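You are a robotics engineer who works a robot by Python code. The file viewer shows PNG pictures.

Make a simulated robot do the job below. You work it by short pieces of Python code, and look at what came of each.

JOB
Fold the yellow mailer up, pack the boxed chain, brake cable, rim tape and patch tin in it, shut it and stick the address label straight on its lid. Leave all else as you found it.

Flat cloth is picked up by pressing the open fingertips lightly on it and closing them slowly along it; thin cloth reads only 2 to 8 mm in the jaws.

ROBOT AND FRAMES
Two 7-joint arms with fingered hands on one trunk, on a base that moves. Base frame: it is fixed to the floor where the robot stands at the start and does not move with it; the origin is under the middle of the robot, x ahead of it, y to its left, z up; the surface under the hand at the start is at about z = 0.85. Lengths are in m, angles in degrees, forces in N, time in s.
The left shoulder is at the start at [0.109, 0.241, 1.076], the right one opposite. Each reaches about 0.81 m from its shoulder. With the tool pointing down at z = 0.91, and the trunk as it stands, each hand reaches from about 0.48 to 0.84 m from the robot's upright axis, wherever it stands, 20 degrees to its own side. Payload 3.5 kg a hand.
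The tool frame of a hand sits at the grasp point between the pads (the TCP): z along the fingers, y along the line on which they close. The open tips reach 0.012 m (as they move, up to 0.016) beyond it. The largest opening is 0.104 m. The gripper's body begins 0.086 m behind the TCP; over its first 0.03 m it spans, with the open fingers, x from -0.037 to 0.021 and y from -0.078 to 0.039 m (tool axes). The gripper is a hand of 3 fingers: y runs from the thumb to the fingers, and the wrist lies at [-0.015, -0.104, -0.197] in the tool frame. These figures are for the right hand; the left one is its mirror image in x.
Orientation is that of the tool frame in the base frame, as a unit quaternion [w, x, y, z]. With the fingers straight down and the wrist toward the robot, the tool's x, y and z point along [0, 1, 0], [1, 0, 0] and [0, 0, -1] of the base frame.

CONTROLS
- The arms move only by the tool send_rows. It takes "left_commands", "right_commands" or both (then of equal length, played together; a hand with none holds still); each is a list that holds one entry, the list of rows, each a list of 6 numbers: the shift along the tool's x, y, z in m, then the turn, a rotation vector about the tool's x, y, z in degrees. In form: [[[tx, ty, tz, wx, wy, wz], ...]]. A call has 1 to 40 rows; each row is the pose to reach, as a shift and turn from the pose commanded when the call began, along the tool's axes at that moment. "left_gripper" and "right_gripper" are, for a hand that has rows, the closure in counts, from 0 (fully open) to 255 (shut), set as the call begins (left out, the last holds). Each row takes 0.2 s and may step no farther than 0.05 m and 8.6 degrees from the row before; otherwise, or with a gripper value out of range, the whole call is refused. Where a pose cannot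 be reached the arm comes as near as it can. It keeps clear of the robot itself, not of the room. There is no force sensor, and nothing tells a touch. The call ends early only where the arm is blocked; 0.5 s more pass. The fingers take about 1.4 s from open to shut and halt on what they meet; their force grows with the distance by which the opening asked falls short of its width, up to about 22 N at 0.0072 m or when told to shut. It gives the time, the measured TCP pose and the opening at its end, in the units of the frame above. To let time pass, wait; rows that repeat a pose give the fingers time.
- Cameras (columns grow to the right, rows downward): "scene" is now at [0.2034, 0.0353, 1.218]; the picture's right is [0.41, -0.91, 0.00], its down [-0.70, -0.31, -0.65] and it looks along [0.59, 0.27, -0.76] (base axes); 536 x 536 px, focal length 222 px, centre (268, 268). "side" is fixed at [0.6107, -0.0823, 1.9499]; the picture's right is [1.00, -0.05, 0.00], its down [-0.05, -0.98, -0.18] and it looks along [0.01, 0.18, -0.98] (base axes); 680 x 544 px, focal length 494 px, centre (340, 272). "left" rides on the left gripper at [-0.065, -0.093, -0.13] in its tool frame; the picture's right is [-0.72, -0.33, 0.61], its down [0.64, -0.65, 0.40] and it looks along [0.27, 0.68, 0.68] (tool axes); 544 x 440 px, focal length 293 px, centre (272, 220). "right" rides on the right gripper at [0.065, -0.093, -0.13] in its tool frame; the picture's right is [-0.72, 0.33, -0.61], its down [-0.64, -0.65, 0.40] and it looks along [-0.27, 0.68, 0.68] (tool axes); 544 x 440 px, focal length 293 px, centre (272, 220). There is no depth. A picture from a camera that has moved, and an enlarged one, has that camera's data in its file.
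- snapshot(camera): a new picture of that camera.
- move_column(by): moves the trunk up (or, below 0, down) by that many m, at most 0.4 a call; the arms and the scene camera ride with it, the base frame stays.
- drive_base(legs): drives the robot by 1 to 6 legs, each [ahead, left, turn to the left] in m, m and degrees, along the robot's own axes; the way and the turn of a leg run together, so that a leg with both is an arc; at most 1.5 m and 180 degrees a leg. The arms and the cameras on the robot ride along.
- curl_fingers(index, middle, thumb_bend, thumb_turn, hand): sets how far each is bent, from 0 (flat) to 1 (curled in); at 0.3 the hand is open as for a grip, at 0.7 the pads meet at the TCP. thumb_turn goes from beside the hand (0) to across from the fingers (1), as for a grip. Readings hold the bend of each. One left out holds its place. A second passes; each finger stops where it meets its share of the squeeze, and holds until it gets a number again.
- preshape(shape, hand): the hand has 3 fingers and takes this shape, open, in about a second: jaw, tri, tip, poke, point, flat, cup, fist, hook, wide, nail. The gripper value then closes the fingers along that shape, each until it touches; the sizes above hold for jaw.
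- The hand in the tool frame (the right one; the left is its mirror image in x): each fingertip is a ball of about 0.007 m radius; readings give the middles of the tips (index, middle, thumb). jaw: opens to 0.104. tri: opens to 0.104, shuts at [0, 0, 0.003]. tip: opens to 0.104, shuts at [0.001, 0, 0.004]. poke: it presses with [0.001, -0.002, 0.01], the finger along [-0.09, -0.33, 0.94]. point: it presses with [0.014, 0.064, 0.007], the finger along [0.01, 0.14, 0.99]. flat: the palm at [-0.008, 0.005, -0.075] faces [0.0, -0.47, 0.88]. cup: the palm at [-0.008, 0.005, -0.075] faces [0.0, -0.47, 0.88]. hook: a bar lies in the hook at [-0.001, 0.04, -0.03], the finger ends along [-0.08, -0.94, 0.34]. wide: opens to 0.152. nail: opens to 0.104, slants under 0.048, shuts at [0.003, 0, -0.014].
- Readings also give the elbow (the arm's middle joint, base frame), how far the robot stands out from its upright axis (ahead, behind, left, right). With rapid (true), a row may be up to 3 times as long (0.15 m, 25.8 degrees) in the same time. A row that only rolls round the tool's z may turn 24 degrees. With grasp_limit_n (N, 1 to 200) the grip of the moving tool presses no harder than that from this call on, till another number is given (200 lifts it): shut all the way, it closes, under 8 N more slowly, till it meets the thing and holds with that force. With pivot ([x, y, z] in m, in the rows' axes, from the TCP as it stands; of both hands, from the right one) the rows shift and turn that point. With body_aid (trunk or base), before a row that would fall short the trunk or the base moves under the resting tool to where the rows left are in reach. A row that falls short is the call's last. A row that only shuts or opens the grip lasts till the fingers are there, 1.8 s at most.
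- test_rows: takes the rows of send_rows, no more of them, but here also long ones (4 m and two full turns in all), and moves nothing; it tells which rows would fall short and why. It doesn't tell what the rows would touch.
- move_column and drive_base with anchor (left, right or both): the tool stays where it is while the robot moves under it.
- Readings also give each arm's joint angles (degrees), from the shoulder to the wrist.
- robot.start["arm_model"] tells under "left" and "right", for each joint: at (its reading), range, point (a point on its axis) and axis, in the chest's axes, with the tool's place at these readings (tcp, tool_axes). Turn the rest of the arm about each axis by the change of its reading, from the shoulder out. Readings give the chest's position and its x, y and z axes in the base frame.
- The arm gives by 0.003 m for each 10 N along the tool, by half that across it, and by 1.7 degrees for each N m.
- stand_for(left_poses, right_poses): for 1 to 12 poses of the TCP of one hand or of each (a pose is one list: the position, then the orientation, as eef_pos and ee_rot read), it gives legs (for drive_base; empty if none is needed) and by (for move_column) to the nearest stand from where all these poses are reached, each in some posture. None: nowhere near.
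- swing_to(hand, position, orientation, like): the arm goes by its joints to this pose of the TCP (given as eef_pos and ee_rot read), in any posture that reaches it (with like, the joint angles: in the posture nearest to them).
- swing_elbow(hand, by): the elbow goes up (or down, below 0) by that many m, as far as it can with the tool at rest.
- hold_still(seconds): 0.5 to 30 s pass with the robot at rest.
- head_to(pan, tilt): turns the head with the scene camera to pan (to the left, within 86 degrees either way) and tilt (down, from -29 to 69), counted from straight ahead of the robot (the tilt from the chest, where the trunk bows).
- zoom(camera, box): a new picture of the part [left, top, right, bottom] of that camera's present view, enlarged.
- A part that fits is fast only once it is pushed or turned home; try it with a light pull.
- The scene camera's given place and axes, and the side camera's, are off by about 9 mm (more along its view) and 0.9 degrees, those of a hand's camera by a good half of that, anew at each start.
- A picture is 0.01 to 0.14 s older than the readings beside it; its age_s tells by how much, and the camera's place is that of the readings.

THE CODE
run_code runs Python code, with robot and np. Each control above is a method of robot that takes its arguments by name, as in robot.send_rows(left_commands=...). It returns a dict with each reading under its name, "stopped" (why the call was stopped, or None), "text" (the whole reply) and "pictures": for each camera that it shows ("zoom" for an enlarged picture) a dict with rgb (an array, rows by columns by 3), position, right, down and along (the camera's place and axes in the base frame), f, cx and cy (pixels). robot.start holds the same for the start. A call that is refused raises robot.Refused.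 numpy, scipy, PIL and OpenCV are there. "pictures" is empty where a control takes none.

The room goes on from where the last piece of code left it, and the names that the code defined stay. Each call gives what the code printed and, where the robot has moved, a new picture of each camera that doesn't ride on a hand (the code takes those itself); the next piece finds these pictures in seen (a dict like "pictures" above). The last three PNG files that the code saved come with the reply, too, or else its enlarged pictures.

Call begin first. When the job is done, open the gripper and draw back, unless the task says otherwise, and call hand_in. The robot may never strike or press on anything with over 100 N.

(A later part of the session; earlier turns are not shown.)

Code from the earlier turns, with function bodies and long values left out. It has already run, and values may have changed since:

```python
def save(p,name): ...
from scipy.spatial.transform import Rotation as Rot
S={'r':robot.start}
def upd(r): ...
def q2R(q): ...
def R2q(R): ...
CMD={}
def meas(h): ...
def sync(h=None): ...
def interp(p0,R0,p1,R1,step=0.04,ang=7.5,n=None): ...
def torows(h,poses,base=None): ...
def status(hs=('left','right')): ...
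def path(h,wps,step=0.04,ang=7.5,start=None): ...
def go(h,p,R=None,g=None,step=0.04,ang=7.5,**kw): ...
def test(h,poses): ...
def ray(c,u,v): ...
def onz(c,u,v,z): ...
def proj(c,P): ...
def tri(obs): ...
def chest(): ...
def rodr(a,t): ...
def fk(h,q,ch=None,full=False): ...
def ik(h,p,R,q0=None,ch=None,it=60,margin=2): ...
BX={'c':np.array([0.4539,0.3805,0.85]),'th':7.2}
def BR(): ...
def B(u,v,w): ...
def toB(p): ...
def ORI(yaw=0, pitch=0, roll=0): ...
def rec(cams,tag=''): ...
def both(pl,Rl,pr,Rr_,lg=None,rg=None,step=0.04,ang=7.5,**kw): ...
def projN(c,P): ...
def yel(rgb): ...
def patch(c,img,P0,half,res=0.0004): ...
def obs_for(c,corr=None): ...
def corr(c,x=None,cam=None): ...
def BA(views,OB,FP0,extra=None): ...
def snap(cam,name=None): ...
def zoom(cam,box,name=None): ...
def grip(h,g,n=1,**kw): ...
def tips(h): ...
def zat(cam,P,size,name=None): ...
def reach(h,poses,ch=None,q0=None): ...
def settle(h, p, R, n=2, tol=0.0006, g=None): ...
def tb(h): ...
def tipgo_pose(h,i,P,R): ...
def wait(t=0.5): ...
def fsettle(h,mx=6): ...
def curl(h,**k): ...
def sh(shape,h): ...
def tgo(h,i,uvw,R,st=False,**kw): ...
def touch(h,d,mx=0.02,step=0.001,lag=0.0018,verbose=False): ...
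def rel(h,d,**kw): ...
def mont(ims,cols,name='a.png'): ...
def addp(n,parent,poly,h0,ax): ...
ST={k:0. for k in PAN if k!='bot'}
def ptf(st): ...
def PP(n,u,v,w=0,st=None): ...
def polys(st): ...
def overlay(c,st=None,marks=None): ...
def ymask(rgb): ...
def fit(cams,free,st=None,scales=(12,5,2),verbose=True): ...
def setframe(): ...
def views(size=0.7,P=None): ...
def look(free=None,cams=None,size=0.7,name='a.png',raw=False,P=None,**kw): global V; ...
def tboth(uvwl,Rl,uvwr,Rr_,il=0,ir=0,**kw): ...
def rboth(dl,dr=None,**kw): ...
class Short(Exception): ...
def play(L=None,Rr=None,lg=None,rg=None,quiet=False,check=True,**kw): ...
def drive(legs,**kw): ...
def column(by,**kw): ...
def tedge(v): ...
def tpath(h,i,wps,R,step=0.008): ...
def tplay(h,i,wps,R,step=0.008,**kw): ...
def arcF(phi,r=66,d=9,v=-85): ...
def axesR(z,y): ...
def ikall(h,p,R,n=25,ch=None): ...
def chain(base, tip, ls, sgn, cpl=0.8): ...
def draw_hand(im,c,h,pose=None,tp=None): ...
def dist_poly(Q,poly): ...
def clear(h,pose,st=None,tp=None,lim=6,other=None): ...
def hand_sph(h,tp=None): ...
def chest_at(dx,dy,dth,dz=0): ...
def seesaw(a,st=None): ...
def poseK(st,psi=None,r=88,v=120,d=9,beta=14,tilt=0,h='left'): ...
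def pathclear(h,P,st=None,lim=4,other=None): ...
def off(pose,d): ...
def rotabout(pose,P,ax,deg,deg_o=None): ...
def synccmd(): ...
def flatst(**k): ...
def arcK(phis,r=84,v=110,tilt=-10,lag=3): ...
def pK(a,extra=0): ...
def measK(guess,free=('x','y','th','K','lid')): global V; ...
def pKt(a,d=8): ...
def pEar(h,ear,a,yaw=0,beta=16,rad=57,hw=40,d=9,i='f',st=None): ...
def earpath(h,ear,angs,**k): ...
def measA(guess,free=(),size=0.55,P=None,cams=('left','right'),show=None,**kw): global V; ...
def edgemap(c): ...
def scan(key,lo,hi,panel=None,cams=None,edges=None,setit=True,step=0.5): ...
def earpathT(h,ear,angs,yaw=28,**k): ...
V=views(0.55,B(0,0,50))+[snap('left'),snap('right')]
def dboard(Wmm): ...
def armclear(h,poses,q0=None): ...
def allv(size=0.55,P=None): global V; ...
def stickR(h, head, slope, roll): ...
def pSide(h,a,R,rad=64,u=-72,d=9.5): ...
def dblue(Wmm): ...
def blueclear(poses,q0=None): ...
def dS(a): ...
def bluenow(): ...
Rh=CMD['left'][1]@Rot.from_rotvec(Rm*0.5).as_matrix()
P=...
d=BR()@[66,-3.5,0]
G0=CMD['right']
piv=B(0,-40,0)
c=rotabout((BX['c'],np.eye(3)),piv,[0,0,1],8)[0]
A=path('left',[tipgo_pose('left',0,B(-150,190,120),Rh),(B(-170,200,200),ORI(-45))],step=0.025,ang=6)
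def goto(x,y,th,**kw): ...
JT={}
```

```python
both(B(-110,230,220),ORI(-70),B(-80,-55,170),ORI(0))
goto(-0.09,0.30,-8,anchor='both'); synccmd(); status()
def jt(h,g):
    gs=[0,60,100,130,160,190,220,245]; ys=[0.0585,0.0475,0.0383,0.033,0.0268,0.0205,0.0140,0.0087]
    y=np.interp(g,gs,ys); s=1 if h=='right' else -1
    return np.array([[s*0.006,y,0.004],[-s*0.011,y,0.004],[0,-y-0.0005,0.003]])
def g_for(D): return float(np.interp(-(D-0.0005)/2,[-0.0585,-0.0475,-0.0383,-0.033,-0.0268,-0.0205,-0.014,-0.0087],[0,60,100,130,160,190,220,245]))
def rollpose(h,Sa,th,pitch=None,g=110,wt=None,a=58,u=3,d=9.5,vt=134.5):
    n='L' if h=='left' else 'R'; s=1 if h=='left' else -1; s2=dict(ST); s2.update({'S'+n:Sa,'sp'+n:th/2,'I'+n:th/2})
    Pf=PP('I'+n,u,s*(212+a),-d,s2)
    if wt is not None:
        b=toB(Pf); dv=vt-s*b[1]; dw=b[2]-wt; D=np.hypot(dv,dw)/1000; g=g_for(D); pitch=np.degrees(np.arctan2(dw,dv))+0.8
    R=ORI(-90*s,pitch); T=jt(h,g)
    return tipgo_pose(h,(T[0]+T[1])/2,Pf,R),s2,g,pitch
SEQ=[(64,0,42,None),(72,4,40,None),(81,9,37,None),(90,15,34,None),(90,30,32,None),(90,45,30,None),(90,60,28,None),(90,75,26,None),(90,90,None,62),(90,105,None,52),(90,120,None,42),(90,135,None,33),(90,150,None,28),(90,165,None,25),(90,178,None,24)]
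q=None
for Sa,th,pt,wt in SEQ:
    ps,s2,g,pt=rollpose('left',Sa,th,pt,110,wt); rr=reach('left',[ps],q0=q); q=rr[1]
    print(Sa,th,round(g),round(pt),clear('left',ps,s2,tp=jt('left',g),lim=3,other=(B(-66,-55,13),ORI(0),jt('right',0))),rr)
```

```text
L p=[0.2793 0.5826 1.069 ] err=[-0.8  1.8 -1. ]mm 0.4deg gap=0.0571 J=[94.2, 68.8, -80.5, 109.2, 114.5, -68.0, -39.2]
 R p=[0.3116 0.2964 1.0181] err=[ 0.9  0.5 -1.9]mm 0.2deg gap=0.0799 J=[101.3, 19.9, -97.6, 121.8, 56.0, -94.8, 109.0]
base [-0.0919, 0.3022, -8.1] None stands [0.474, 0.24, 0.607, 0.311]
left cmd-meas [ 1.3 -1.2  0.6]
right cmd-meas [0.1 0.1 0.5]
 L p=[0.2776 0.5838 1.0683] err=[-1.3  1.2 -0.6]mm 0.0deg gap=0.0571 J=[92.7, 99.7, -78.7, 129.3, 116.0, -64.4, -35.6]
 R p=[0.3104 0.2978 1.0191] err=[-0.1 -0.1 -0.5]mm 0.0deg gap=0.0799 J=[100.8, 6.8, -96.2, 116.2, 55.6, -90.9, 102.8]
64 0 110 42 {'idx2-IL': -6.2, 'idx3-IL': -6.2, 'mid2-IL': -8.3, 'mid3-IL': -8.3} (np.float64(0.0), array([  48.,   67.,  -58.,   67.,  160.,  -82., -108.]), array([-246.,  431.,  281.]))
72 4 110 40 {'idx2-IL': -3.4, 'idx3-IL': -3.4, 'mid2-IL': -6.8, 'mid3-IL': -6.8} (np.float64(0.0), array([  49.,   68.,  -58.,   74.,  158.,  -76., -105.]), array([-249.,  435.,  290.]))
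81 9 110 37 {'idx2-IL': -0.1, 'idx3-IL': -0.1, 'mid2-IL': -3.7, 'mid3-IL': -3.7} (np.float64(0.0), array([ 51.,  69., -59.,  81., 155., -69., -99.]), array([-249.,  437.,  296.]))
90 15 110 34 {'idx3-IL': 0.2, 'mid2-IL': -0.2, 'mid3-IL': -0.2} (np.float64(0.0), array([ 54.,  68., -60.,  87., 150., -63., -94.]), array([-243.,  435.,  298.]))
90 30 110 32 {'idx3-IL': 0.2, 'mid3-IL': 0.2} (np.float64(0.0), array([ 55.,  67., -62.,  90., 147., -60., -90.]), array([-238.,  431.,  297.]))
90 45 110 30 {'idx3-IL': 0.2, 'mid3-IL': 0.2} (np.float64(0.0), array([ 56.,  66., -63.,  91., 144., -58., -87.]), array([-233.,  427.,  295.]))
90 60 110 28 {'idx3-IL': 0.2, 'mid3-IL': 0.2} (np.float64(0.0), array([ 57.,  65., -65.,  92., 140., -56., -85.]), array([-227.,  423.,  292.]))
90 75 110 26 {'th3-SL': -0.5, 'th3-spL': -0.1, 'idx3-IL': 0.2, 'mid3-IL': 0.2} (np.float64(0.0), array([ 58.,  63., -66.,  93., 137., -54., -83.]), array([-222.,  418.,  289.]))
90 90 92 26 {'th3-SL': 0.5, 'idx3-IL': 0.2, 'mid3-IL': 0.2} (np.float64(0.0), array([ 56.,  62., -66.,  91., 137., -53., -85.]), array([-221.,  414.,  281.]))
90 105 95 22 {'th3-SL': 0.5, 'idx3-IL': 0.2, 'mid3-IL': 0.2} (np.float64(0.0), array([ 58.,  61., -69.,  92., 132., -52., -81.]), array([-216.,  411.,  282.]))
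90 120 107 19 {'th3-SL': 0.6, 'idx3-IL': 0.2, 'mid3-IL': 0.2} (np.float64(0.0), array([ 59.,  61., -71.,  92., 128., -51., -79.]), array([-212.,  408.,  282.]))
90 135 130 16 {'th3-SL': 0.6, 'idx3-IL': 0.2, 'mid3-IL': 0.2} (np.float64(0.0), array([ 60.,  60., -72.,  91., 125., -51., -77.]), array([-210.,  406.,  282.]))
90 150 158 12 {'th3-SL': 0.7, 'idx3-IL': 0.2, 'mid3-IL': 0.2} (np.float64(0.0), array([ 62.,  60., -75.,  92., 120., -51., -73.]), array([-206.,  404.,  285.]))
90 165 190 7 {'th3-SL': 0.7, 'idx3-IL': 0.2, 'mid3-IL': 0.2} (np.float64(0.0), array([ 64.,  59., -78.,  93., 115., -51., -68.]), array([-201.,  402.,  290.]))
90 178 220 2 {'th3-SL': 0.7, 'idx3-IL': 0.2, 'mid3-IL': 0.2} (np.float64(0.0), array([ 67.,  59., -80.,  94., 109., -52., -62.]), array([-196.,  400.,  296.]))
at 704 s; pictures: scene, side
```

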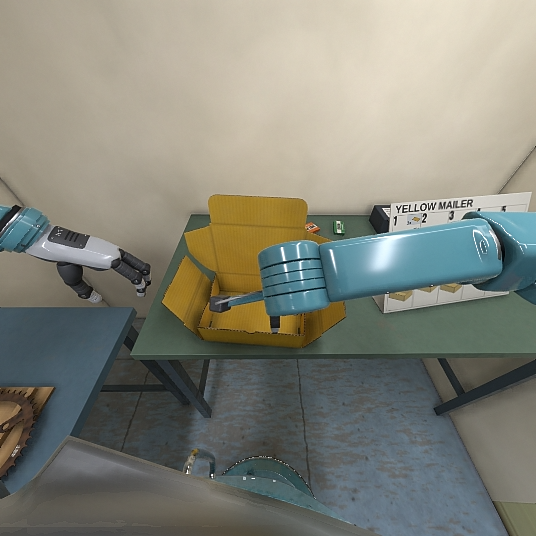

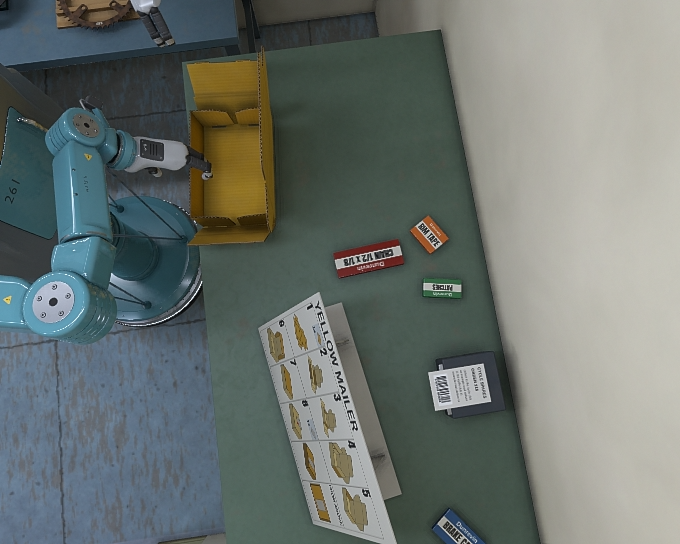

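```python
grip('right',0,2); grip('left',95,2); fsettle('right')
go('right',B(-68,-55,130),ORI(0),quiet=True); go('right',B(-68,-55,22),step=0.02,quiet=True); go('right',B(-61,-55,16),step=0.003,quiet=True); go('right',B(-61,-55,5),step=0.003)
def rollpose(h,Sa,th,pitch=None,g=95,wt=None,a=58,u=3,d=9.5,vt=134.5,yaw=90):
    n='L' if h=='left' else 'R'; s=1 if h=='left' else -1; s2=dict(ST); s2.update({'S'+n:Sa,'sp'+n:th/2,'I'+n:th/2})
    Pf=PP('I'+n,u,s*(212+a),-d,s2)
    if wt is not None:
        b=toB(Pf); dv=vt-s*b[1]; dw=b[2]-wt; D=np.hypot(dv,dw)/1000; g=g_for(D); pitch=np.degrees(np.arctan2(dw,dv))+0.8
    R=ORI(-yaw*s,pitch); T=jt(h,g)
    return tipgo_pose(h,(T[0]+T[1])/2,Pf,R),s2,g,pitch
def stage1(h):
    out=[]
    for Sa,th,pt,d,yw in [(64,0,38,27,80),(66,0,38,20,80),(72,4,37,16,81),(81,9,35,13,83),(90,15,33,11,85),(90,30,31,10,87),(90,45,29,9.5,89),(90,60,28,9.5,90),(90,75,27,9.5,90),(90,90,26,9.5,90)]:
        out.append(rollpose(h,Sa,th,pt,95,d=d,yaw=yw)[0])
    return out
P1=stage1('left')
A=path('left',[off(P1[0],(-10,25,70)),P1[0]],step=0.02,ang=6); print(pathclear('left',A,lim=6),test('left',A)[:150],blueclear(A))
play(L=A)
play(L=path('left',P1[1:6],step=0.006,ang=3))
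ST.update(SL=89,spL=12,IL=12); allv(0.55); ST.update(fit(V,['x','y','th','K'])); scan('F',80,100,cams=V[:1]); status()
mont([overlay(v) for v in V[:2]]+[V[2],V[3]],2)
```

```text
R p=[0.3325 0.2953 0.8621] err=[ 2.8 -0.6  7.1]mm 1.8deg gap=0.0927 J=[85.0, 3.8, -112.9, 103.5, 33.4, -79.1, 107.7]
{} every row is in reach
left fingertips at the last pose, as now bent (base frame): [[0.385, 0.562, 0.971], [0.401, 0.566, 0.97], [0.379, 0.626, 0.923]] ('blue', 91, array([ 19.,  66., -22.,  77., 147., -73., -98.]))
 L p=[0.3838 0.5964 0.9496] err=[-1.  -0.1  0.4]mm 0.2deg gap=0.0626 J=[17.0, 64.8, -17.1, 77.4, 143.7, -74.3, -96.1]
 L p=[0.389  0.4917 0.9793] err=[0.1 2.2 2. ]mm 0.4deg gap=0.0636 J=[32.4, 60.4, -28.6, 92.5, 128.5, -65.9, -77.4]
{'x': 394.6, 'y': 351.7, 'th': -0.1, 'K': 87.4} inl 0.44
F = 89.5 per cam [(89.5, 0.18)]
 L p=[0.389  0.4917 0.9793] err=[0.1 2.2 2. ]mm 0.4deg gap=0.0636 J=[32.4, 60.4, -28.6, 92.5, 128.5, -65.9, -77.4]
 R p=[0.3332 0.2962 0.8628] err=[3.5 0.3 7.8]mm 2.2deg gap=0.0969 J=[84.6, 3.7, -113.1, 103.2, 32.6, -79.0, 107.7]
at 725 s; pictures: scene, side, a.png
```

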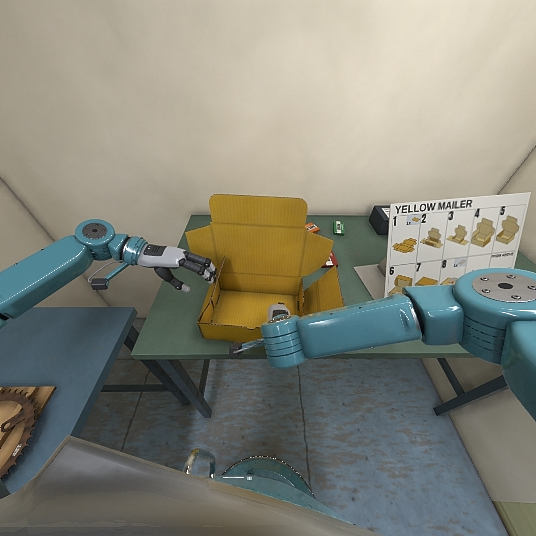

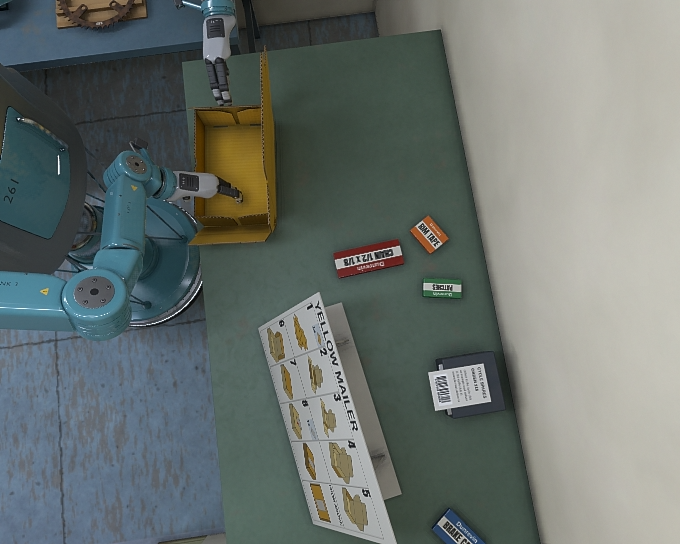

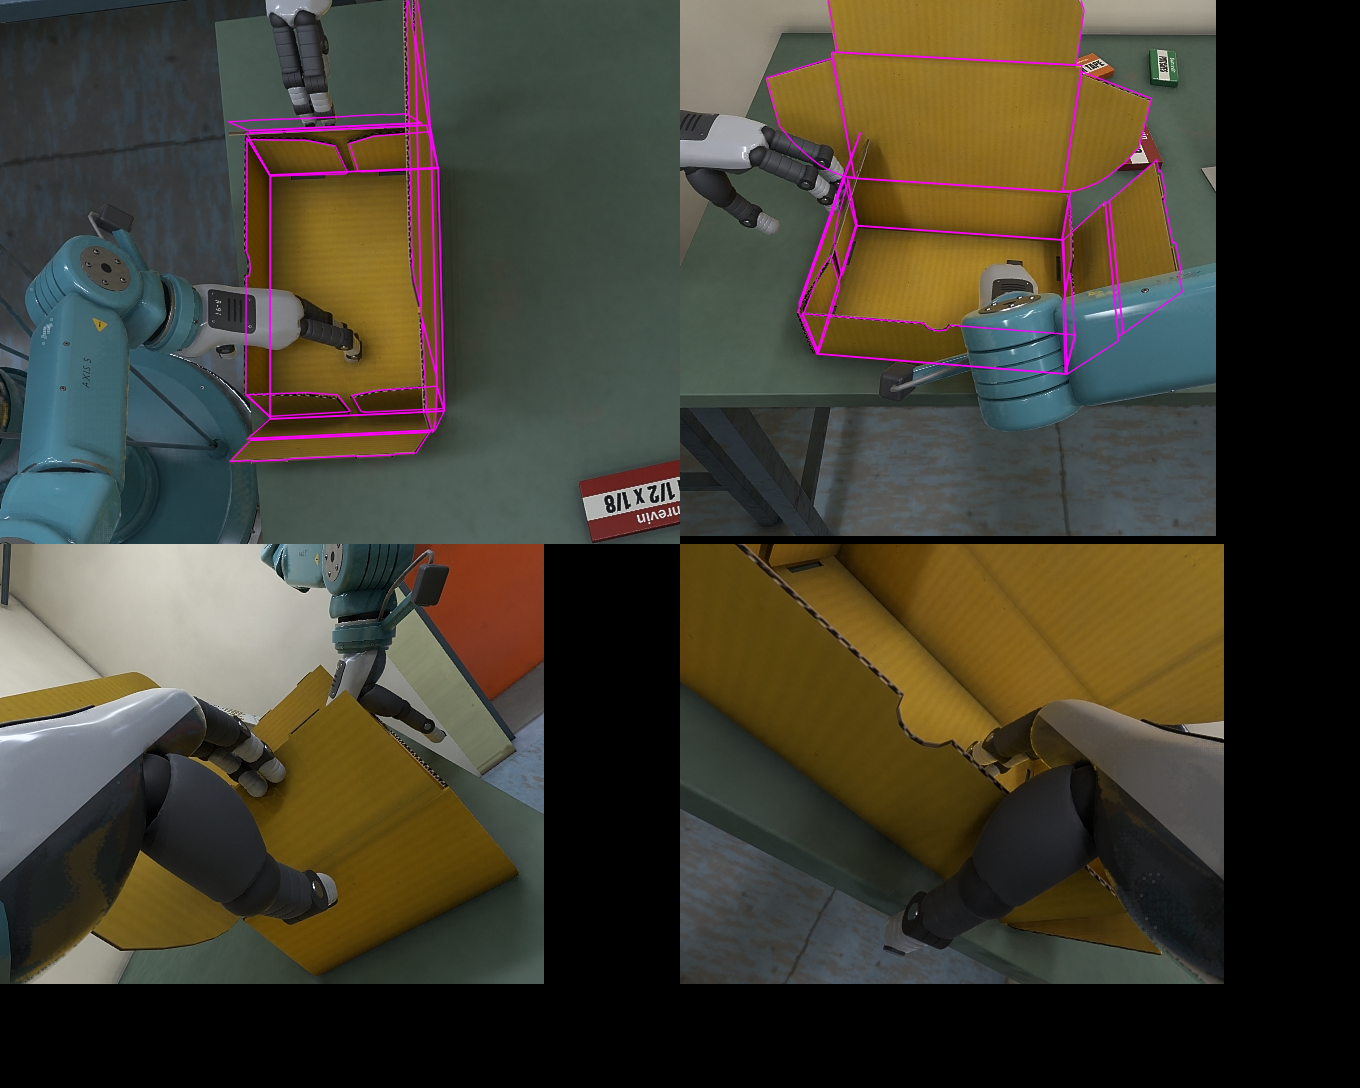

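```python
setframe()
P1=stage1('left'); play(L=path('left',P1[6:],step=0.006,ang=3)); print(bluenow())
allv(0.5); mont([V[1],V[2]],2,'b.png')
def hp(h,P,g=None,**kw): return play(L=P,lg=g,**kw) if h=='left' else play(Rr=P,rg=g,**kw)
def stage2(h,ths):
    for th in ths:
        wt=np.interp(th,[90,105,120,135,150,165,180],[62,52,42,33,28,25,24])
        ps,s2,g,pt=rollpose(h,90,th,wt=wt)
        g=max(g,95)
        hp(h,path(h,[ps],step=0.004,ang=2),g=round(g),quiet=True)
        print(th,round(g),tb(h)[[0,2]].ravel(),np.round((meas(h)[0]-CMD[h][0])*1000,1))
    return s2
s2=stage2('left',range(97,140,7)); ST.update(s2)
allv(0.5); ST.update(fit(V,['x','y','th','K'])); status()
mont([overlay(v) for v in V[:2]]+[V[2],V[3]],2)
```

```text
L p=[0.3945 0.4516 0.9335] err=[-0.8  0.9  0.4]mm 0.3deg gap=0.0644 J=[37.4, 52.6, -35.4, 89.3, 118.3, -65.9, -75.3]
136
97 95 [ -6.   65.5  87.8   0.1 135.   57.1] [-0.   1.2  0.8]
104 95 [ -6.5  64.7  80.6   0.1 136.   52.6] [-0.6  0.9  0.9]
111 99 [ -5.4  62.   75.6   1.  137.3  48.2] [0.2 0.8 0.8]
118 105 [ -7.2  68.   66.7  -1.3 135.   44.1] [-1.5  1.4  0.4]
125 114 [ -6.5  68.1  60.2  -0.4 136.1  38.3] [-0.8  0.4  0.3]
132 125 [ -4.7  73.2  54.3  -0.  134.8  37.4] [0.1 1.9 1.3]
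139 137 [ -5.5  73.1  48.7  -0.3 134.3  34.4] [-0.1 -0.8  2.2]
{'x': 394.5, 'y': 352.2, 'th': -0.3, 'K': 87.5} inl 0.52
 L p=[0.3952 0.4552 0.8951] err=[-0.1 -0.8  2.2]mm 0.4deg gap=0.0476 J=[40.3, 51.7, -41.3, 90.0, 106.7, -64.7, -69.2]
 R p=[0.333  0.2962 0.8626] err=[3.3 0.3 7.6]mm 2.1deg gap=0.0968 J=[84.5, 3.7, -113.1, 103.1, 32.6, -78.9, 107.7]
at 737 s; pictures: scene, side, b.png, a.png
```

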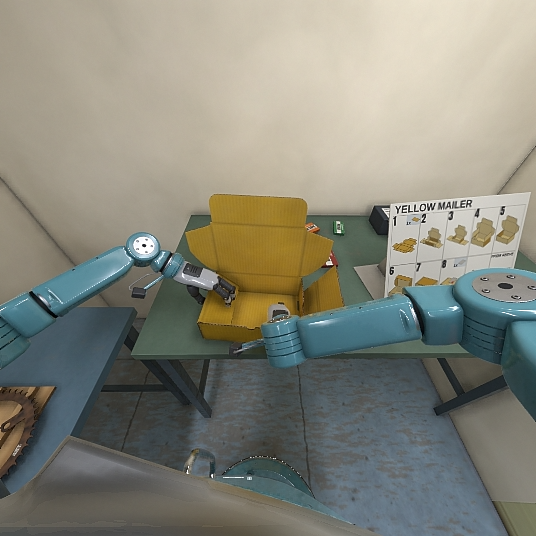

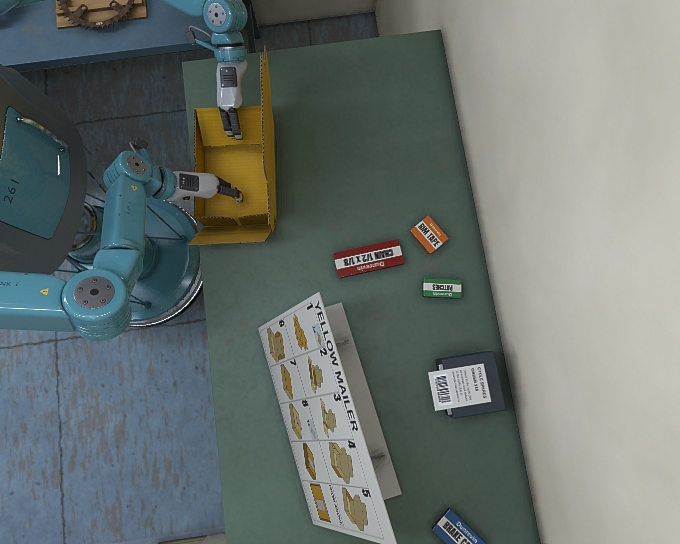

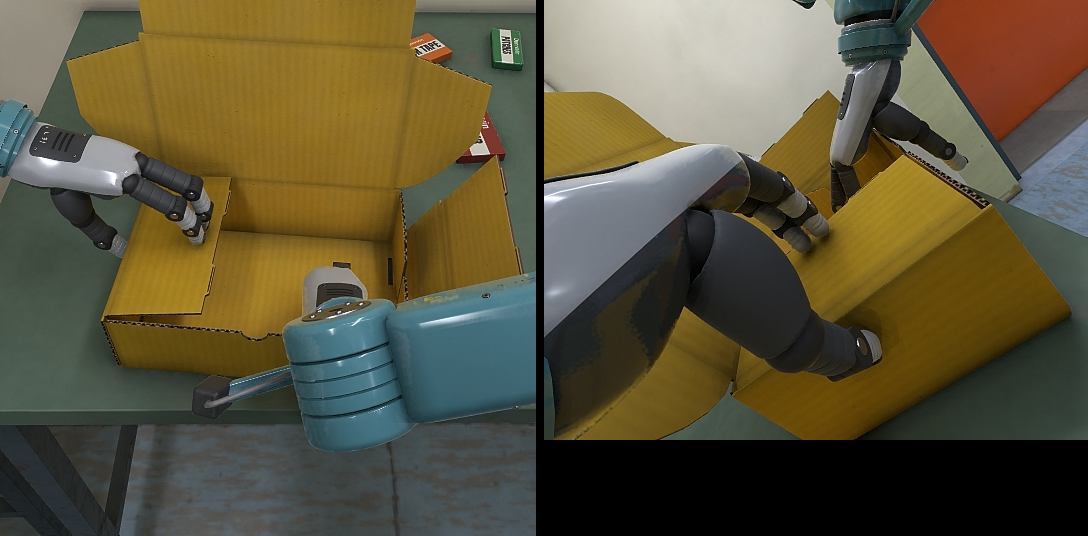

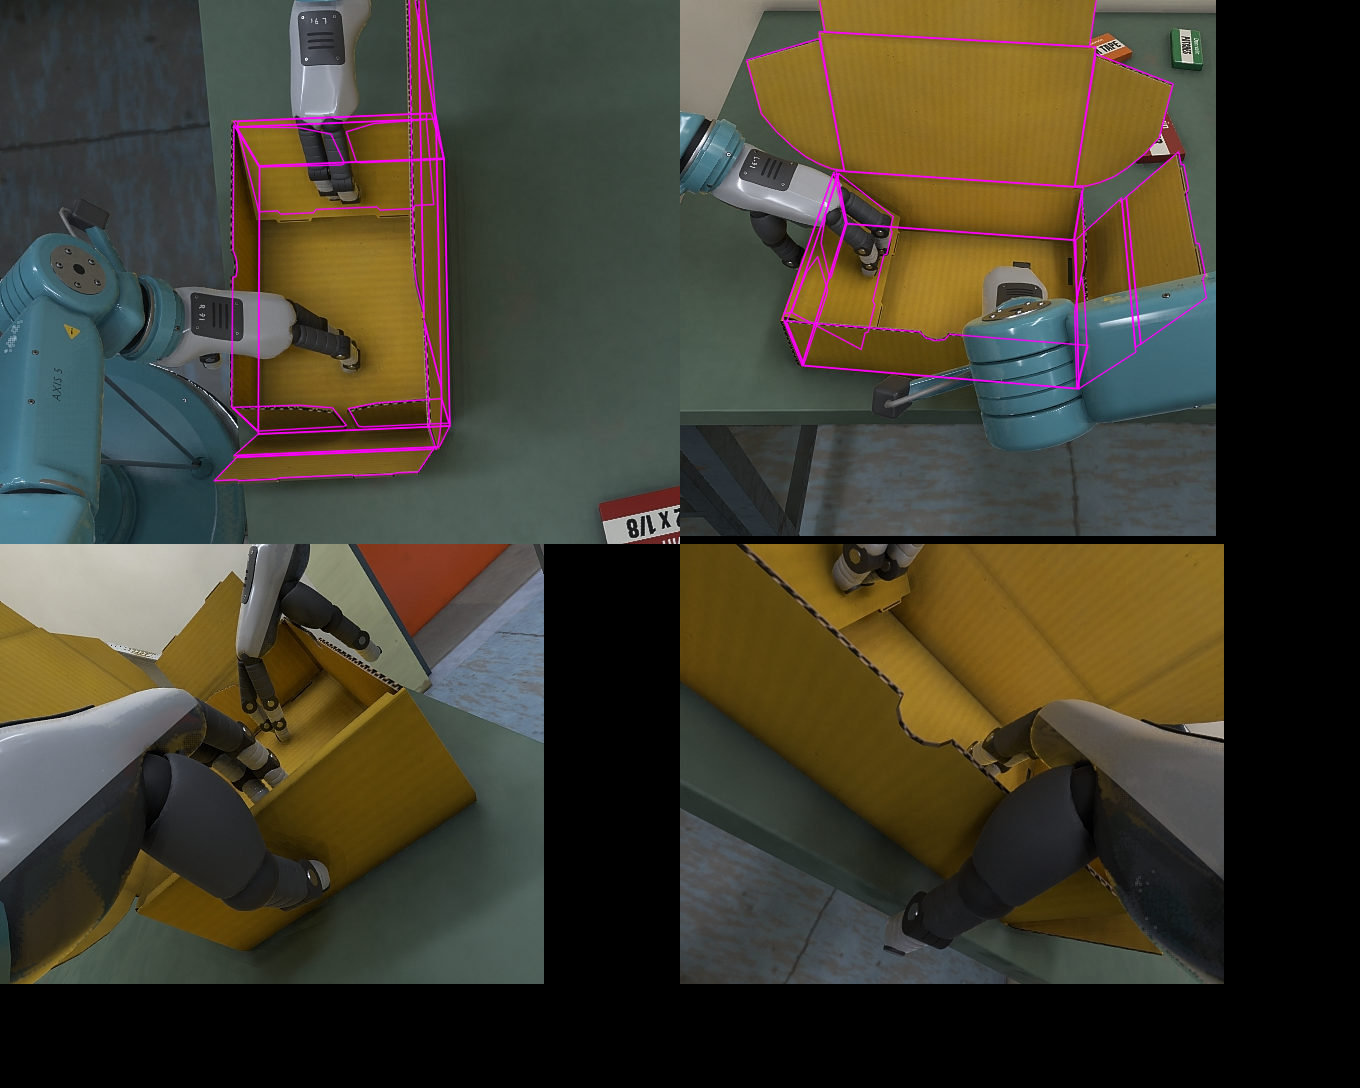

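```python
for sp in (50,70,90,110):
    ST['spL']=sp; scan('IL',110-sp,150-sp,cams=[V[0],V[1],V[3]])
s2=stage2('left',[146,153,160,166]); ST.update(s2)
allv(0.5); status()
mont([zat('side',B(0,100,20),0.25),zat('scene',B(0,100,20),0.25),V[2],zat('right',B(30,110,10),0.16)],2)
```

```text
IL = 94.5 per cam [(65.0, 0.09), (94.0, 0.11), (99.5, 0.03)]
IL = 77.5 per cam [(41.5, 0.09), (76.5, 0.11), (50.0, 0.04)]
IL = 41.0 per cam [(20.0, 0.08), (58.0, 0.1), (36.0, 0.05)]
IL = 21.0 per cam [(0.0, 0.07), (21.5, 0.11), (21.0, 0.05)]
146 151 [ -5.5  82.3  41.5   0.4 136.5  30.1] [-0.1  2.2  1. ]
153 165 [ -4.4  90.4  37.9   1.6 135.6  30.5] [0.2 2.4 2.3]
160 180 [ -6.7  98.1  34.9  -1.  135.   29.7] [-1.6  2.7  2.4]
166 194 [ -5.2  98.9  32.7   1.2 135.5  29.5] [-0.1  0.9  2.8]
 L p=[0.3954 0.4674 0.8835] err=[-0.1  0.9  2.8]mm 0.4deg gap=0.0268 J=[43.3, 51.9, -45.1, 91.6, 98.7, -66.0, -63.2]
 R p=[0.3332 0.2958 0.8624] err=[ 3.5 -0.1  7.4]mm 2.0deg gap=0.0966 J=[84.5, 3.7, -113.1, 103.1, 32.7, -78.9, 107.7]
at 743 s; pictures: scene, side, a.png
```

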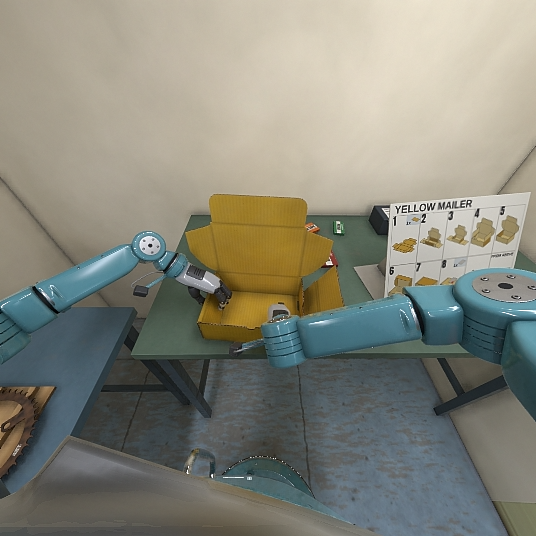

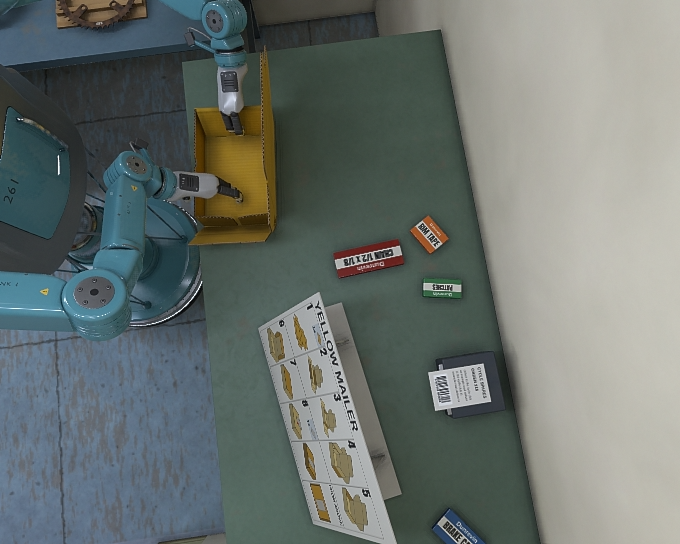

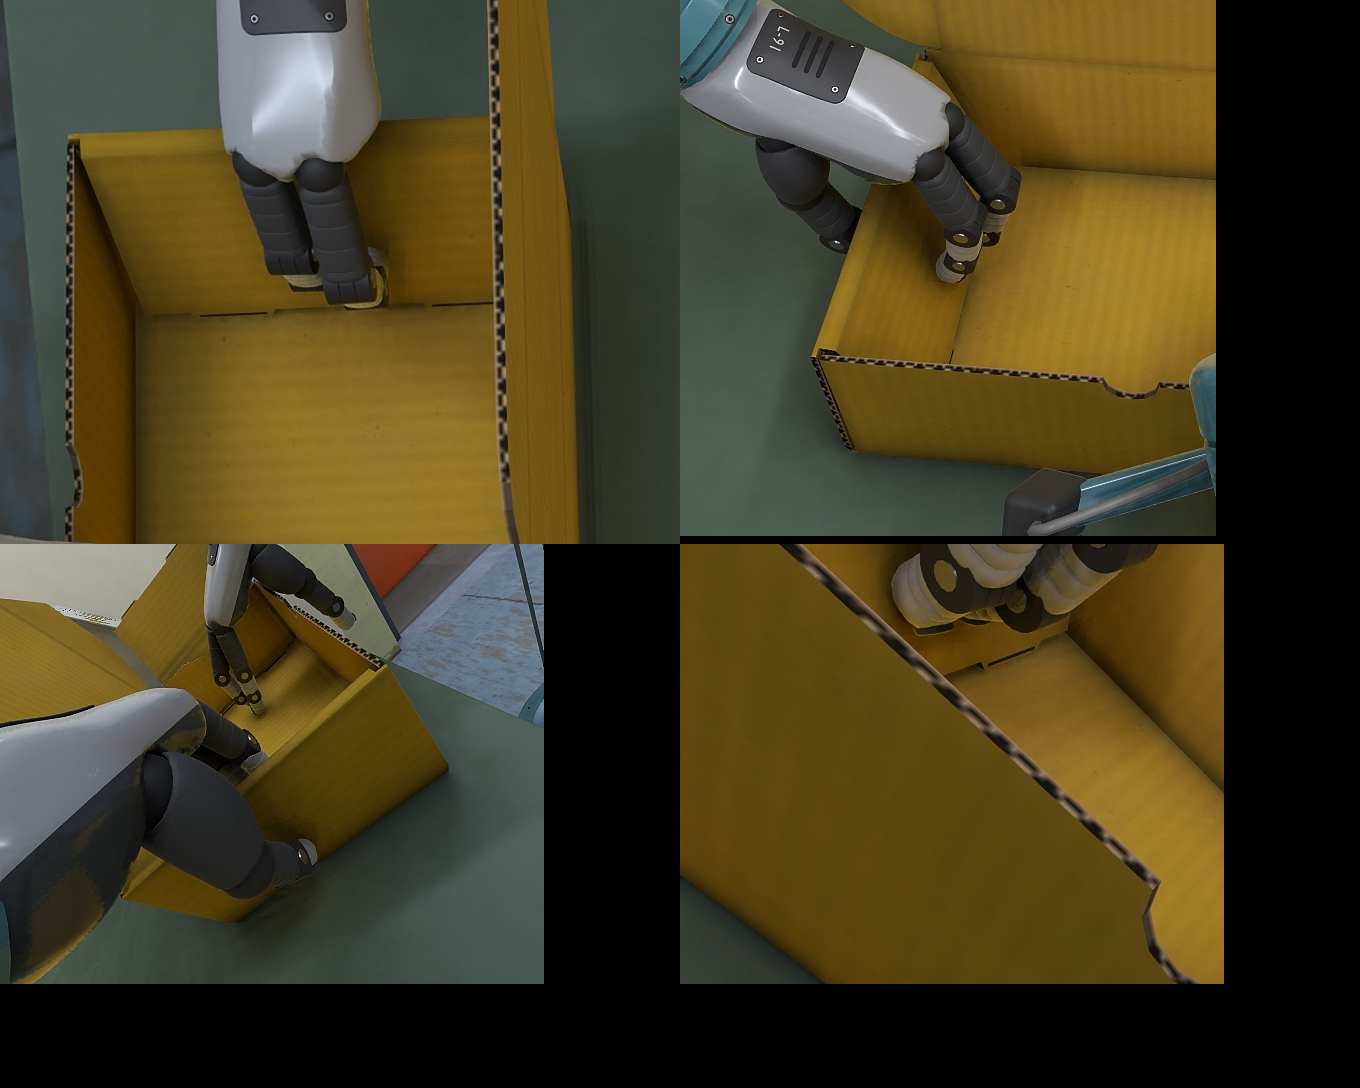

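```python
s2=stage2('left',[171,176]); ST.update(s2)
im=[zat('side',B(0,110,10),0.2)]
for g,vv in ((230,122),(245,121.5)):
    go('left',B(3,vv,28),ORI(-90,1.5),g=g,step=0.002,quiet=True); fsettle('left'); print(g,S['r']['left_finger_gap'],tb('left').ravel())
    im.append(zat('side',B(0,110,10),0.2))
im.append(zat('scene',B(0,110,10),0.2)); status()
mont(im,2)
```

```text
171 205 [ -5.5  99.   28.5   0.2 135.7  27. ] [-0.7 -0.6  2. ]
176 217 [ -5.9 102.2  29.1   0.5 134.8  30.1] [-0.2 -1.8  3.7]
230 0.0213 [ -5.5 101.7  28.5  11.8 101.   28.7   1.9 134.7  28.4]
245 0.0213 [ -5.4 101.7  28.5  11.9 101.   28.7   2.  134.7  28.4]
 L p=[0.3969 0.4699 0.8812] err=[-1.  -3.3  3.2]mm 0.6deg gap=0.0213 J=[47.1, 52.1, -49.1, 92.7, 94.9, -67.0, -58.9]
 R p=[0.3332 0.2962 0.8612] err=[3.5 0.3 6.2]mm 2.1deg gap=0.0965 J=[84.7, 3.7, -113.0, 103.2, 32.7, -78.6, 107.4]
at 749 s; pictures: scene, side, a.png
```

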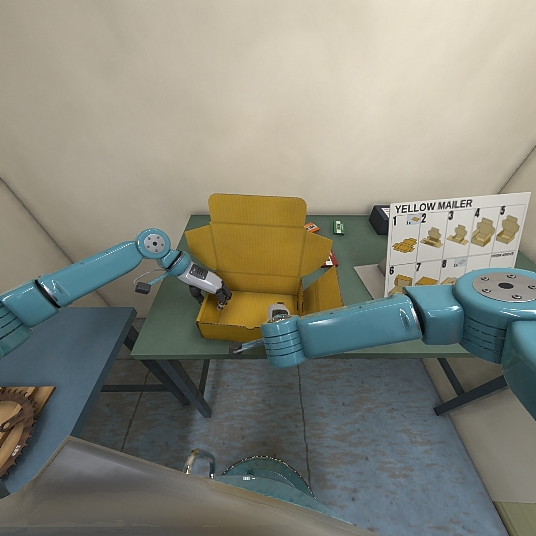

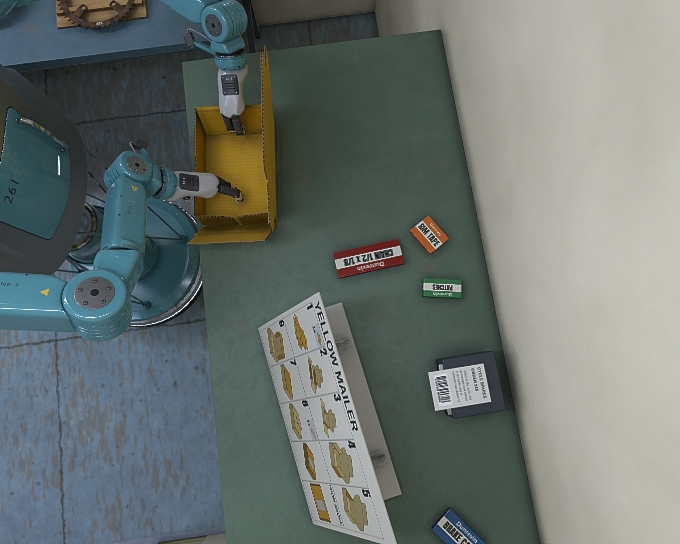

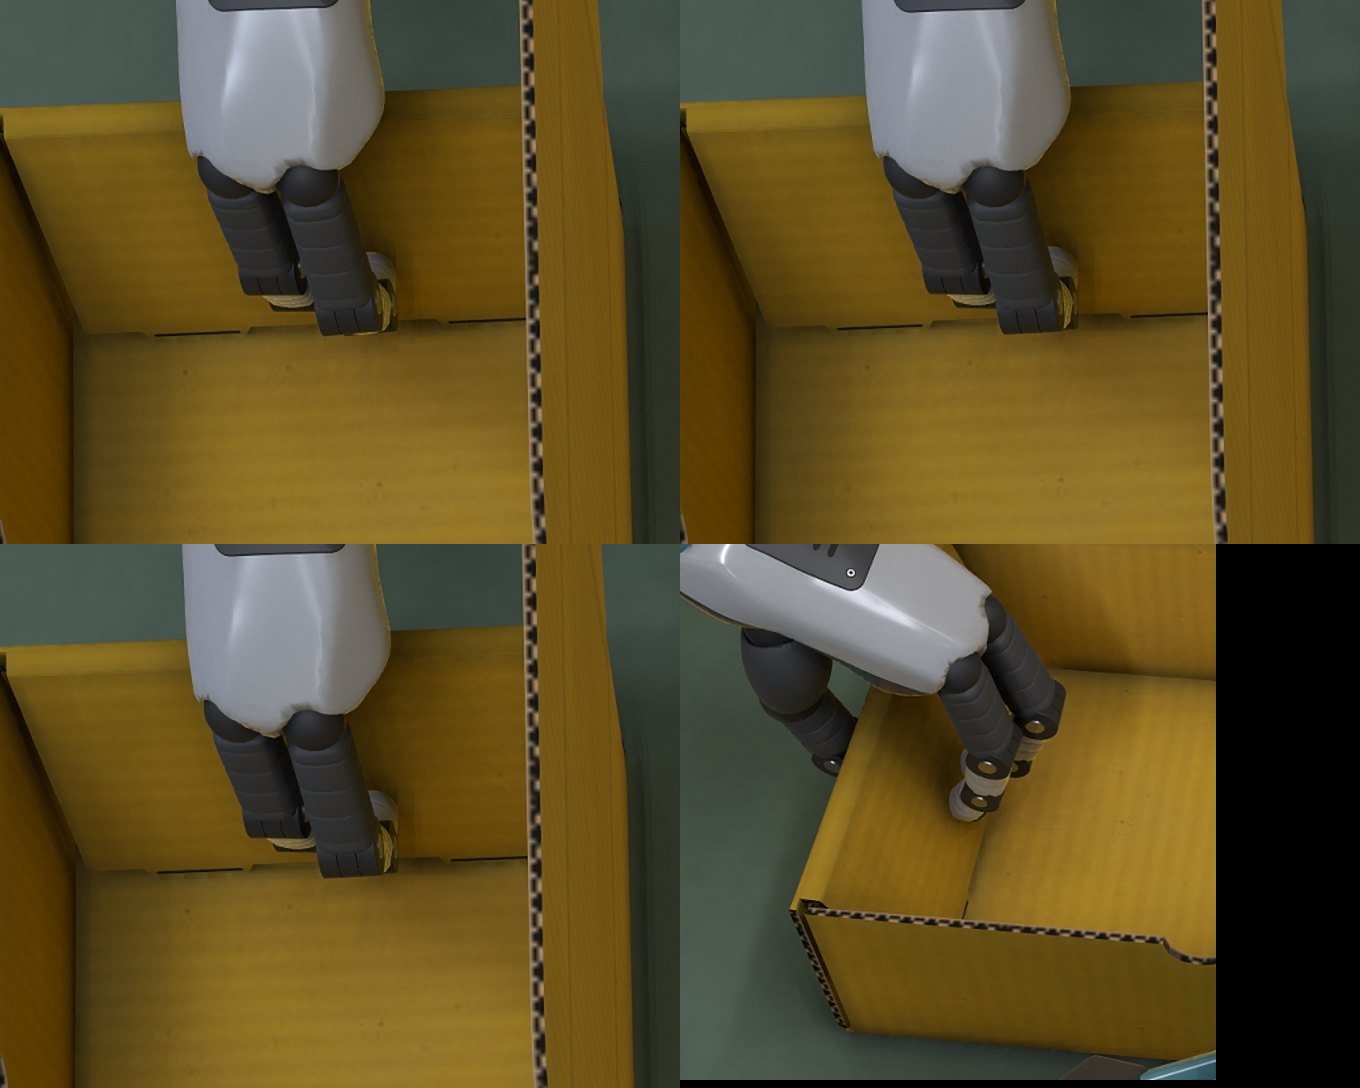

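```python
c=im[2]; print('tab line',[np.round(toB(onz(c,u,v,0.8535)),1) for u,v in ((200,871-544),(490,858-544))])
im=[]
for w,pt in ((31,3),(33,6),(35,9)):
    go('left',B(3,121,w),ORI(-90,pt),g=255,step=0.001,ang=1,quiet=True); wait(0.5); print(w,S['r']['left_finger_gap'],tb('left').ravel(),np.round((meas('left')[0]-CMD['left'][0])*1000,1))
    im.append(zat('side',B(0,110,10),0.2))
    if S['r']['left_finger_gap']<0.013: break
im.append(zat('scene',B(0,110,10),0.2)); status()
mont(im,2)
```

```text
tab line [array([-44.6,  98.6,   3.5]), array([41.3, 98.7,  3.5])]
31 0.0213 [ -5.1 103.4  29.3  12.6 104.   29.6   1.9 135.6  28.6] [-0.6 -1.1  0.7]
33 0.0208 [ -4.6 106.3  30.9  12.6 105.7  32.1   2.2 136.3  28.4] [-0.7  0.4 -0.5]
35 0.015 [ -0.7 109.2  33.8  15.  109.1  34.3   5.  135.2  30.1] [1.4 0.6 0.1]
 L p=[0.3993 0.4733 0.8851] err=[1.4 0.6 0.1]mm 0.1deg gap=0.015 J=[43.7, 52.8, -45.2, 89.8, 102.5, -66.0, -66.4]
 R p=[0.3334 0.2972 0.8632] err=[3.7 1.3 8.2]mm 2.4deg gap=0.0973 J=[84.7, 3.8, -113.0, 103.4, 32.5, -79.0, 107.7]
at 756 s; pictures: scene, side, a.png
```

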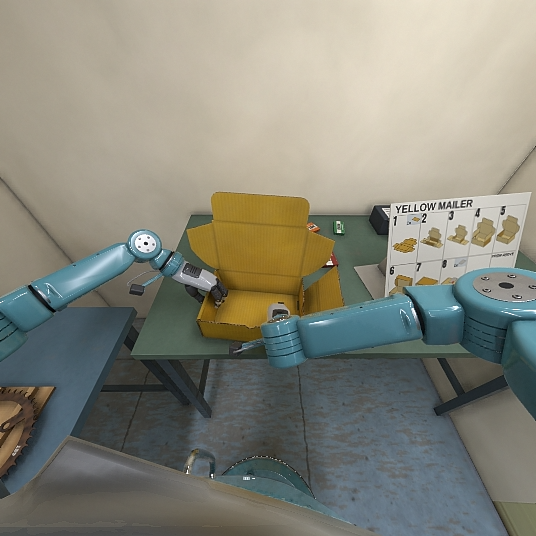

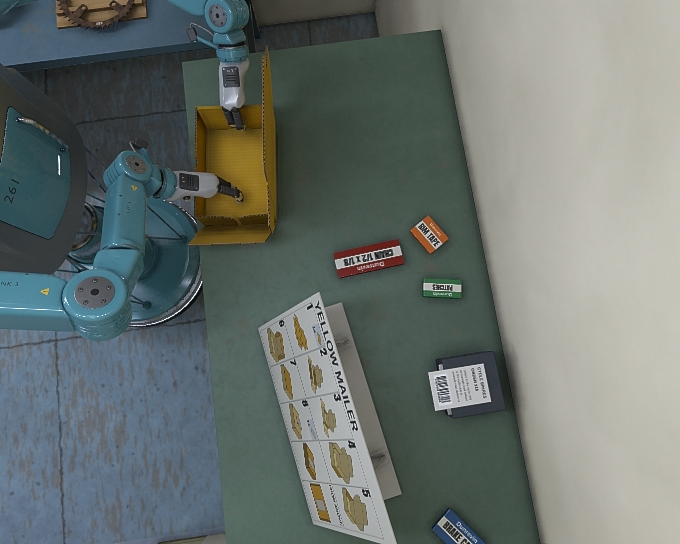

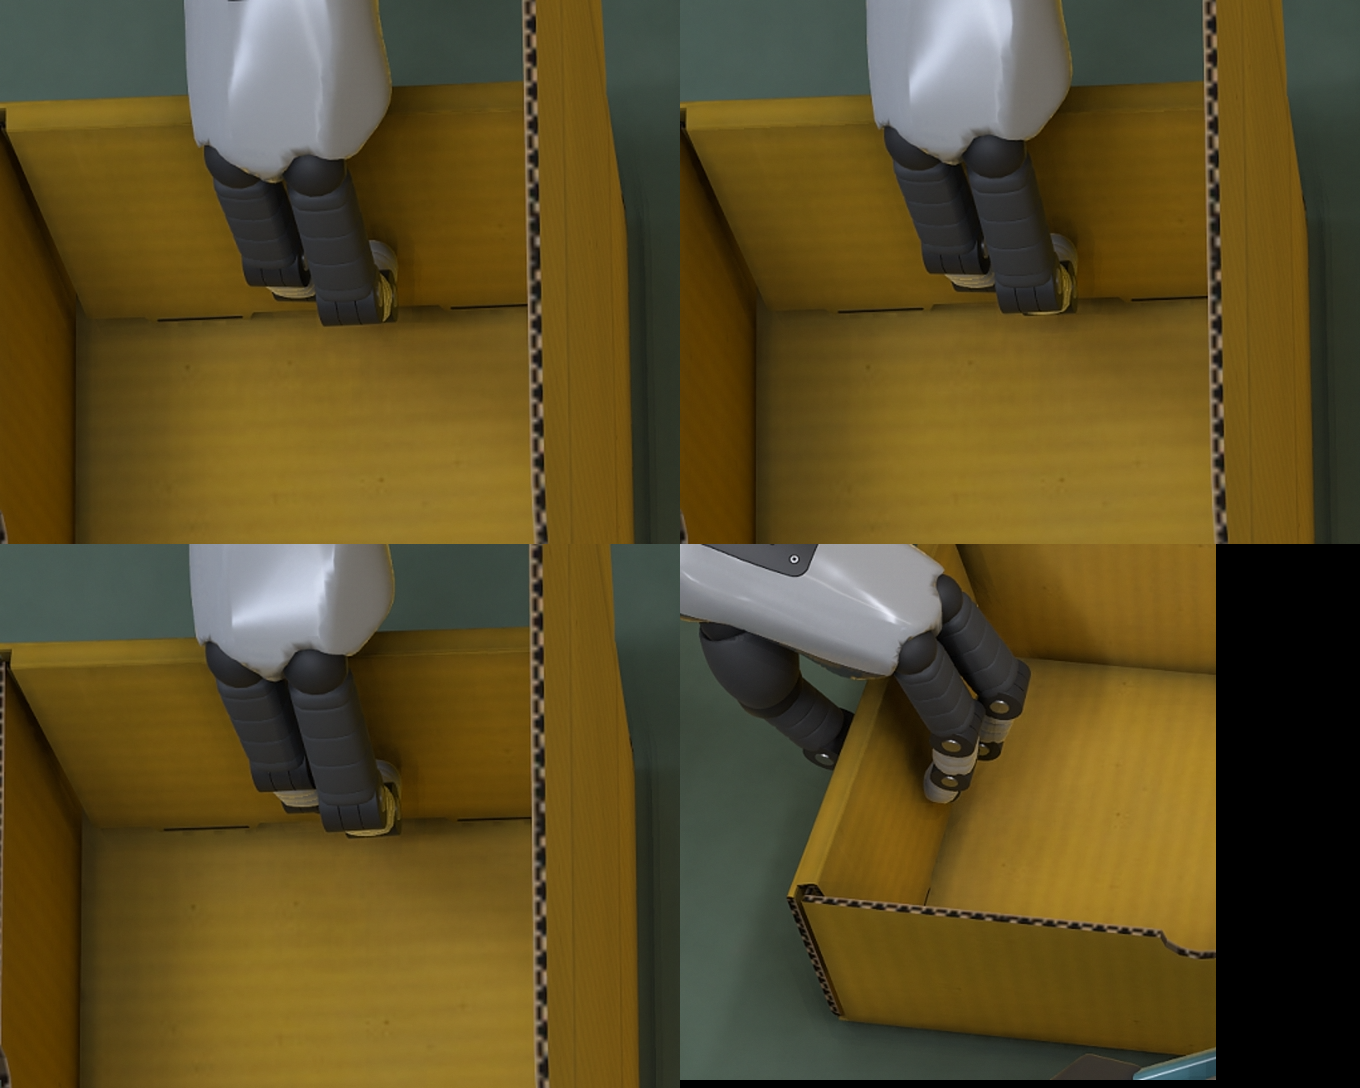

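```python
c=im[2]; print('tab line',[np.round(toB(onz(c,u,v,0.8535)),1) for u,v in ((205,828-544),(495,819-544))])
im=[]
for w,pt in ((35.5,12),(36,15),(37,18)):
    go('left',B(4,122,w),ORI(-90,pt),g=255,step=0.001,ang=1,quiet=True); wait(1); print(w,S['r']['left_finger_gap'],tb('left').ravel(),np.round((meas('left')[0]-CMD['left'][0])*1000,1))
    im.append(zat('side',B(0,110,10),0.2))
    if S['r']['left_finger_gap']<0.0095: break
im.append(zat('scene',B(0,110,10),0.2)); status()
mont(im,2)
```

```text
tab line [array([-43. , 112.2,   3.5]), array([ 43. , 110.9,   3.5])]
35.5 0.0074 [ -3.1 116.4  33.8  16.4 115.2  35.3   5.6 134.4  31.9] [0.9 1.5 0.4]
 L p=[0.3998 0.4752 0.8859] err=[0.9 1.5 0.4]mm 0.4deg gap=0.0074 J=[41.9, 53.0, -43.4, 88.6, 105.7, -65.4, -69.9]
 R p=[0.3337 0.2955 0.8623] err=[ 4.  -0.4  7.3]mm 2.5deg gap=0.1032 J=[84.7, 3.8, -113.0, 103.5, 32.4, -79.2, 107.9]
at 760 s; pictures: scene, side, a.png
```

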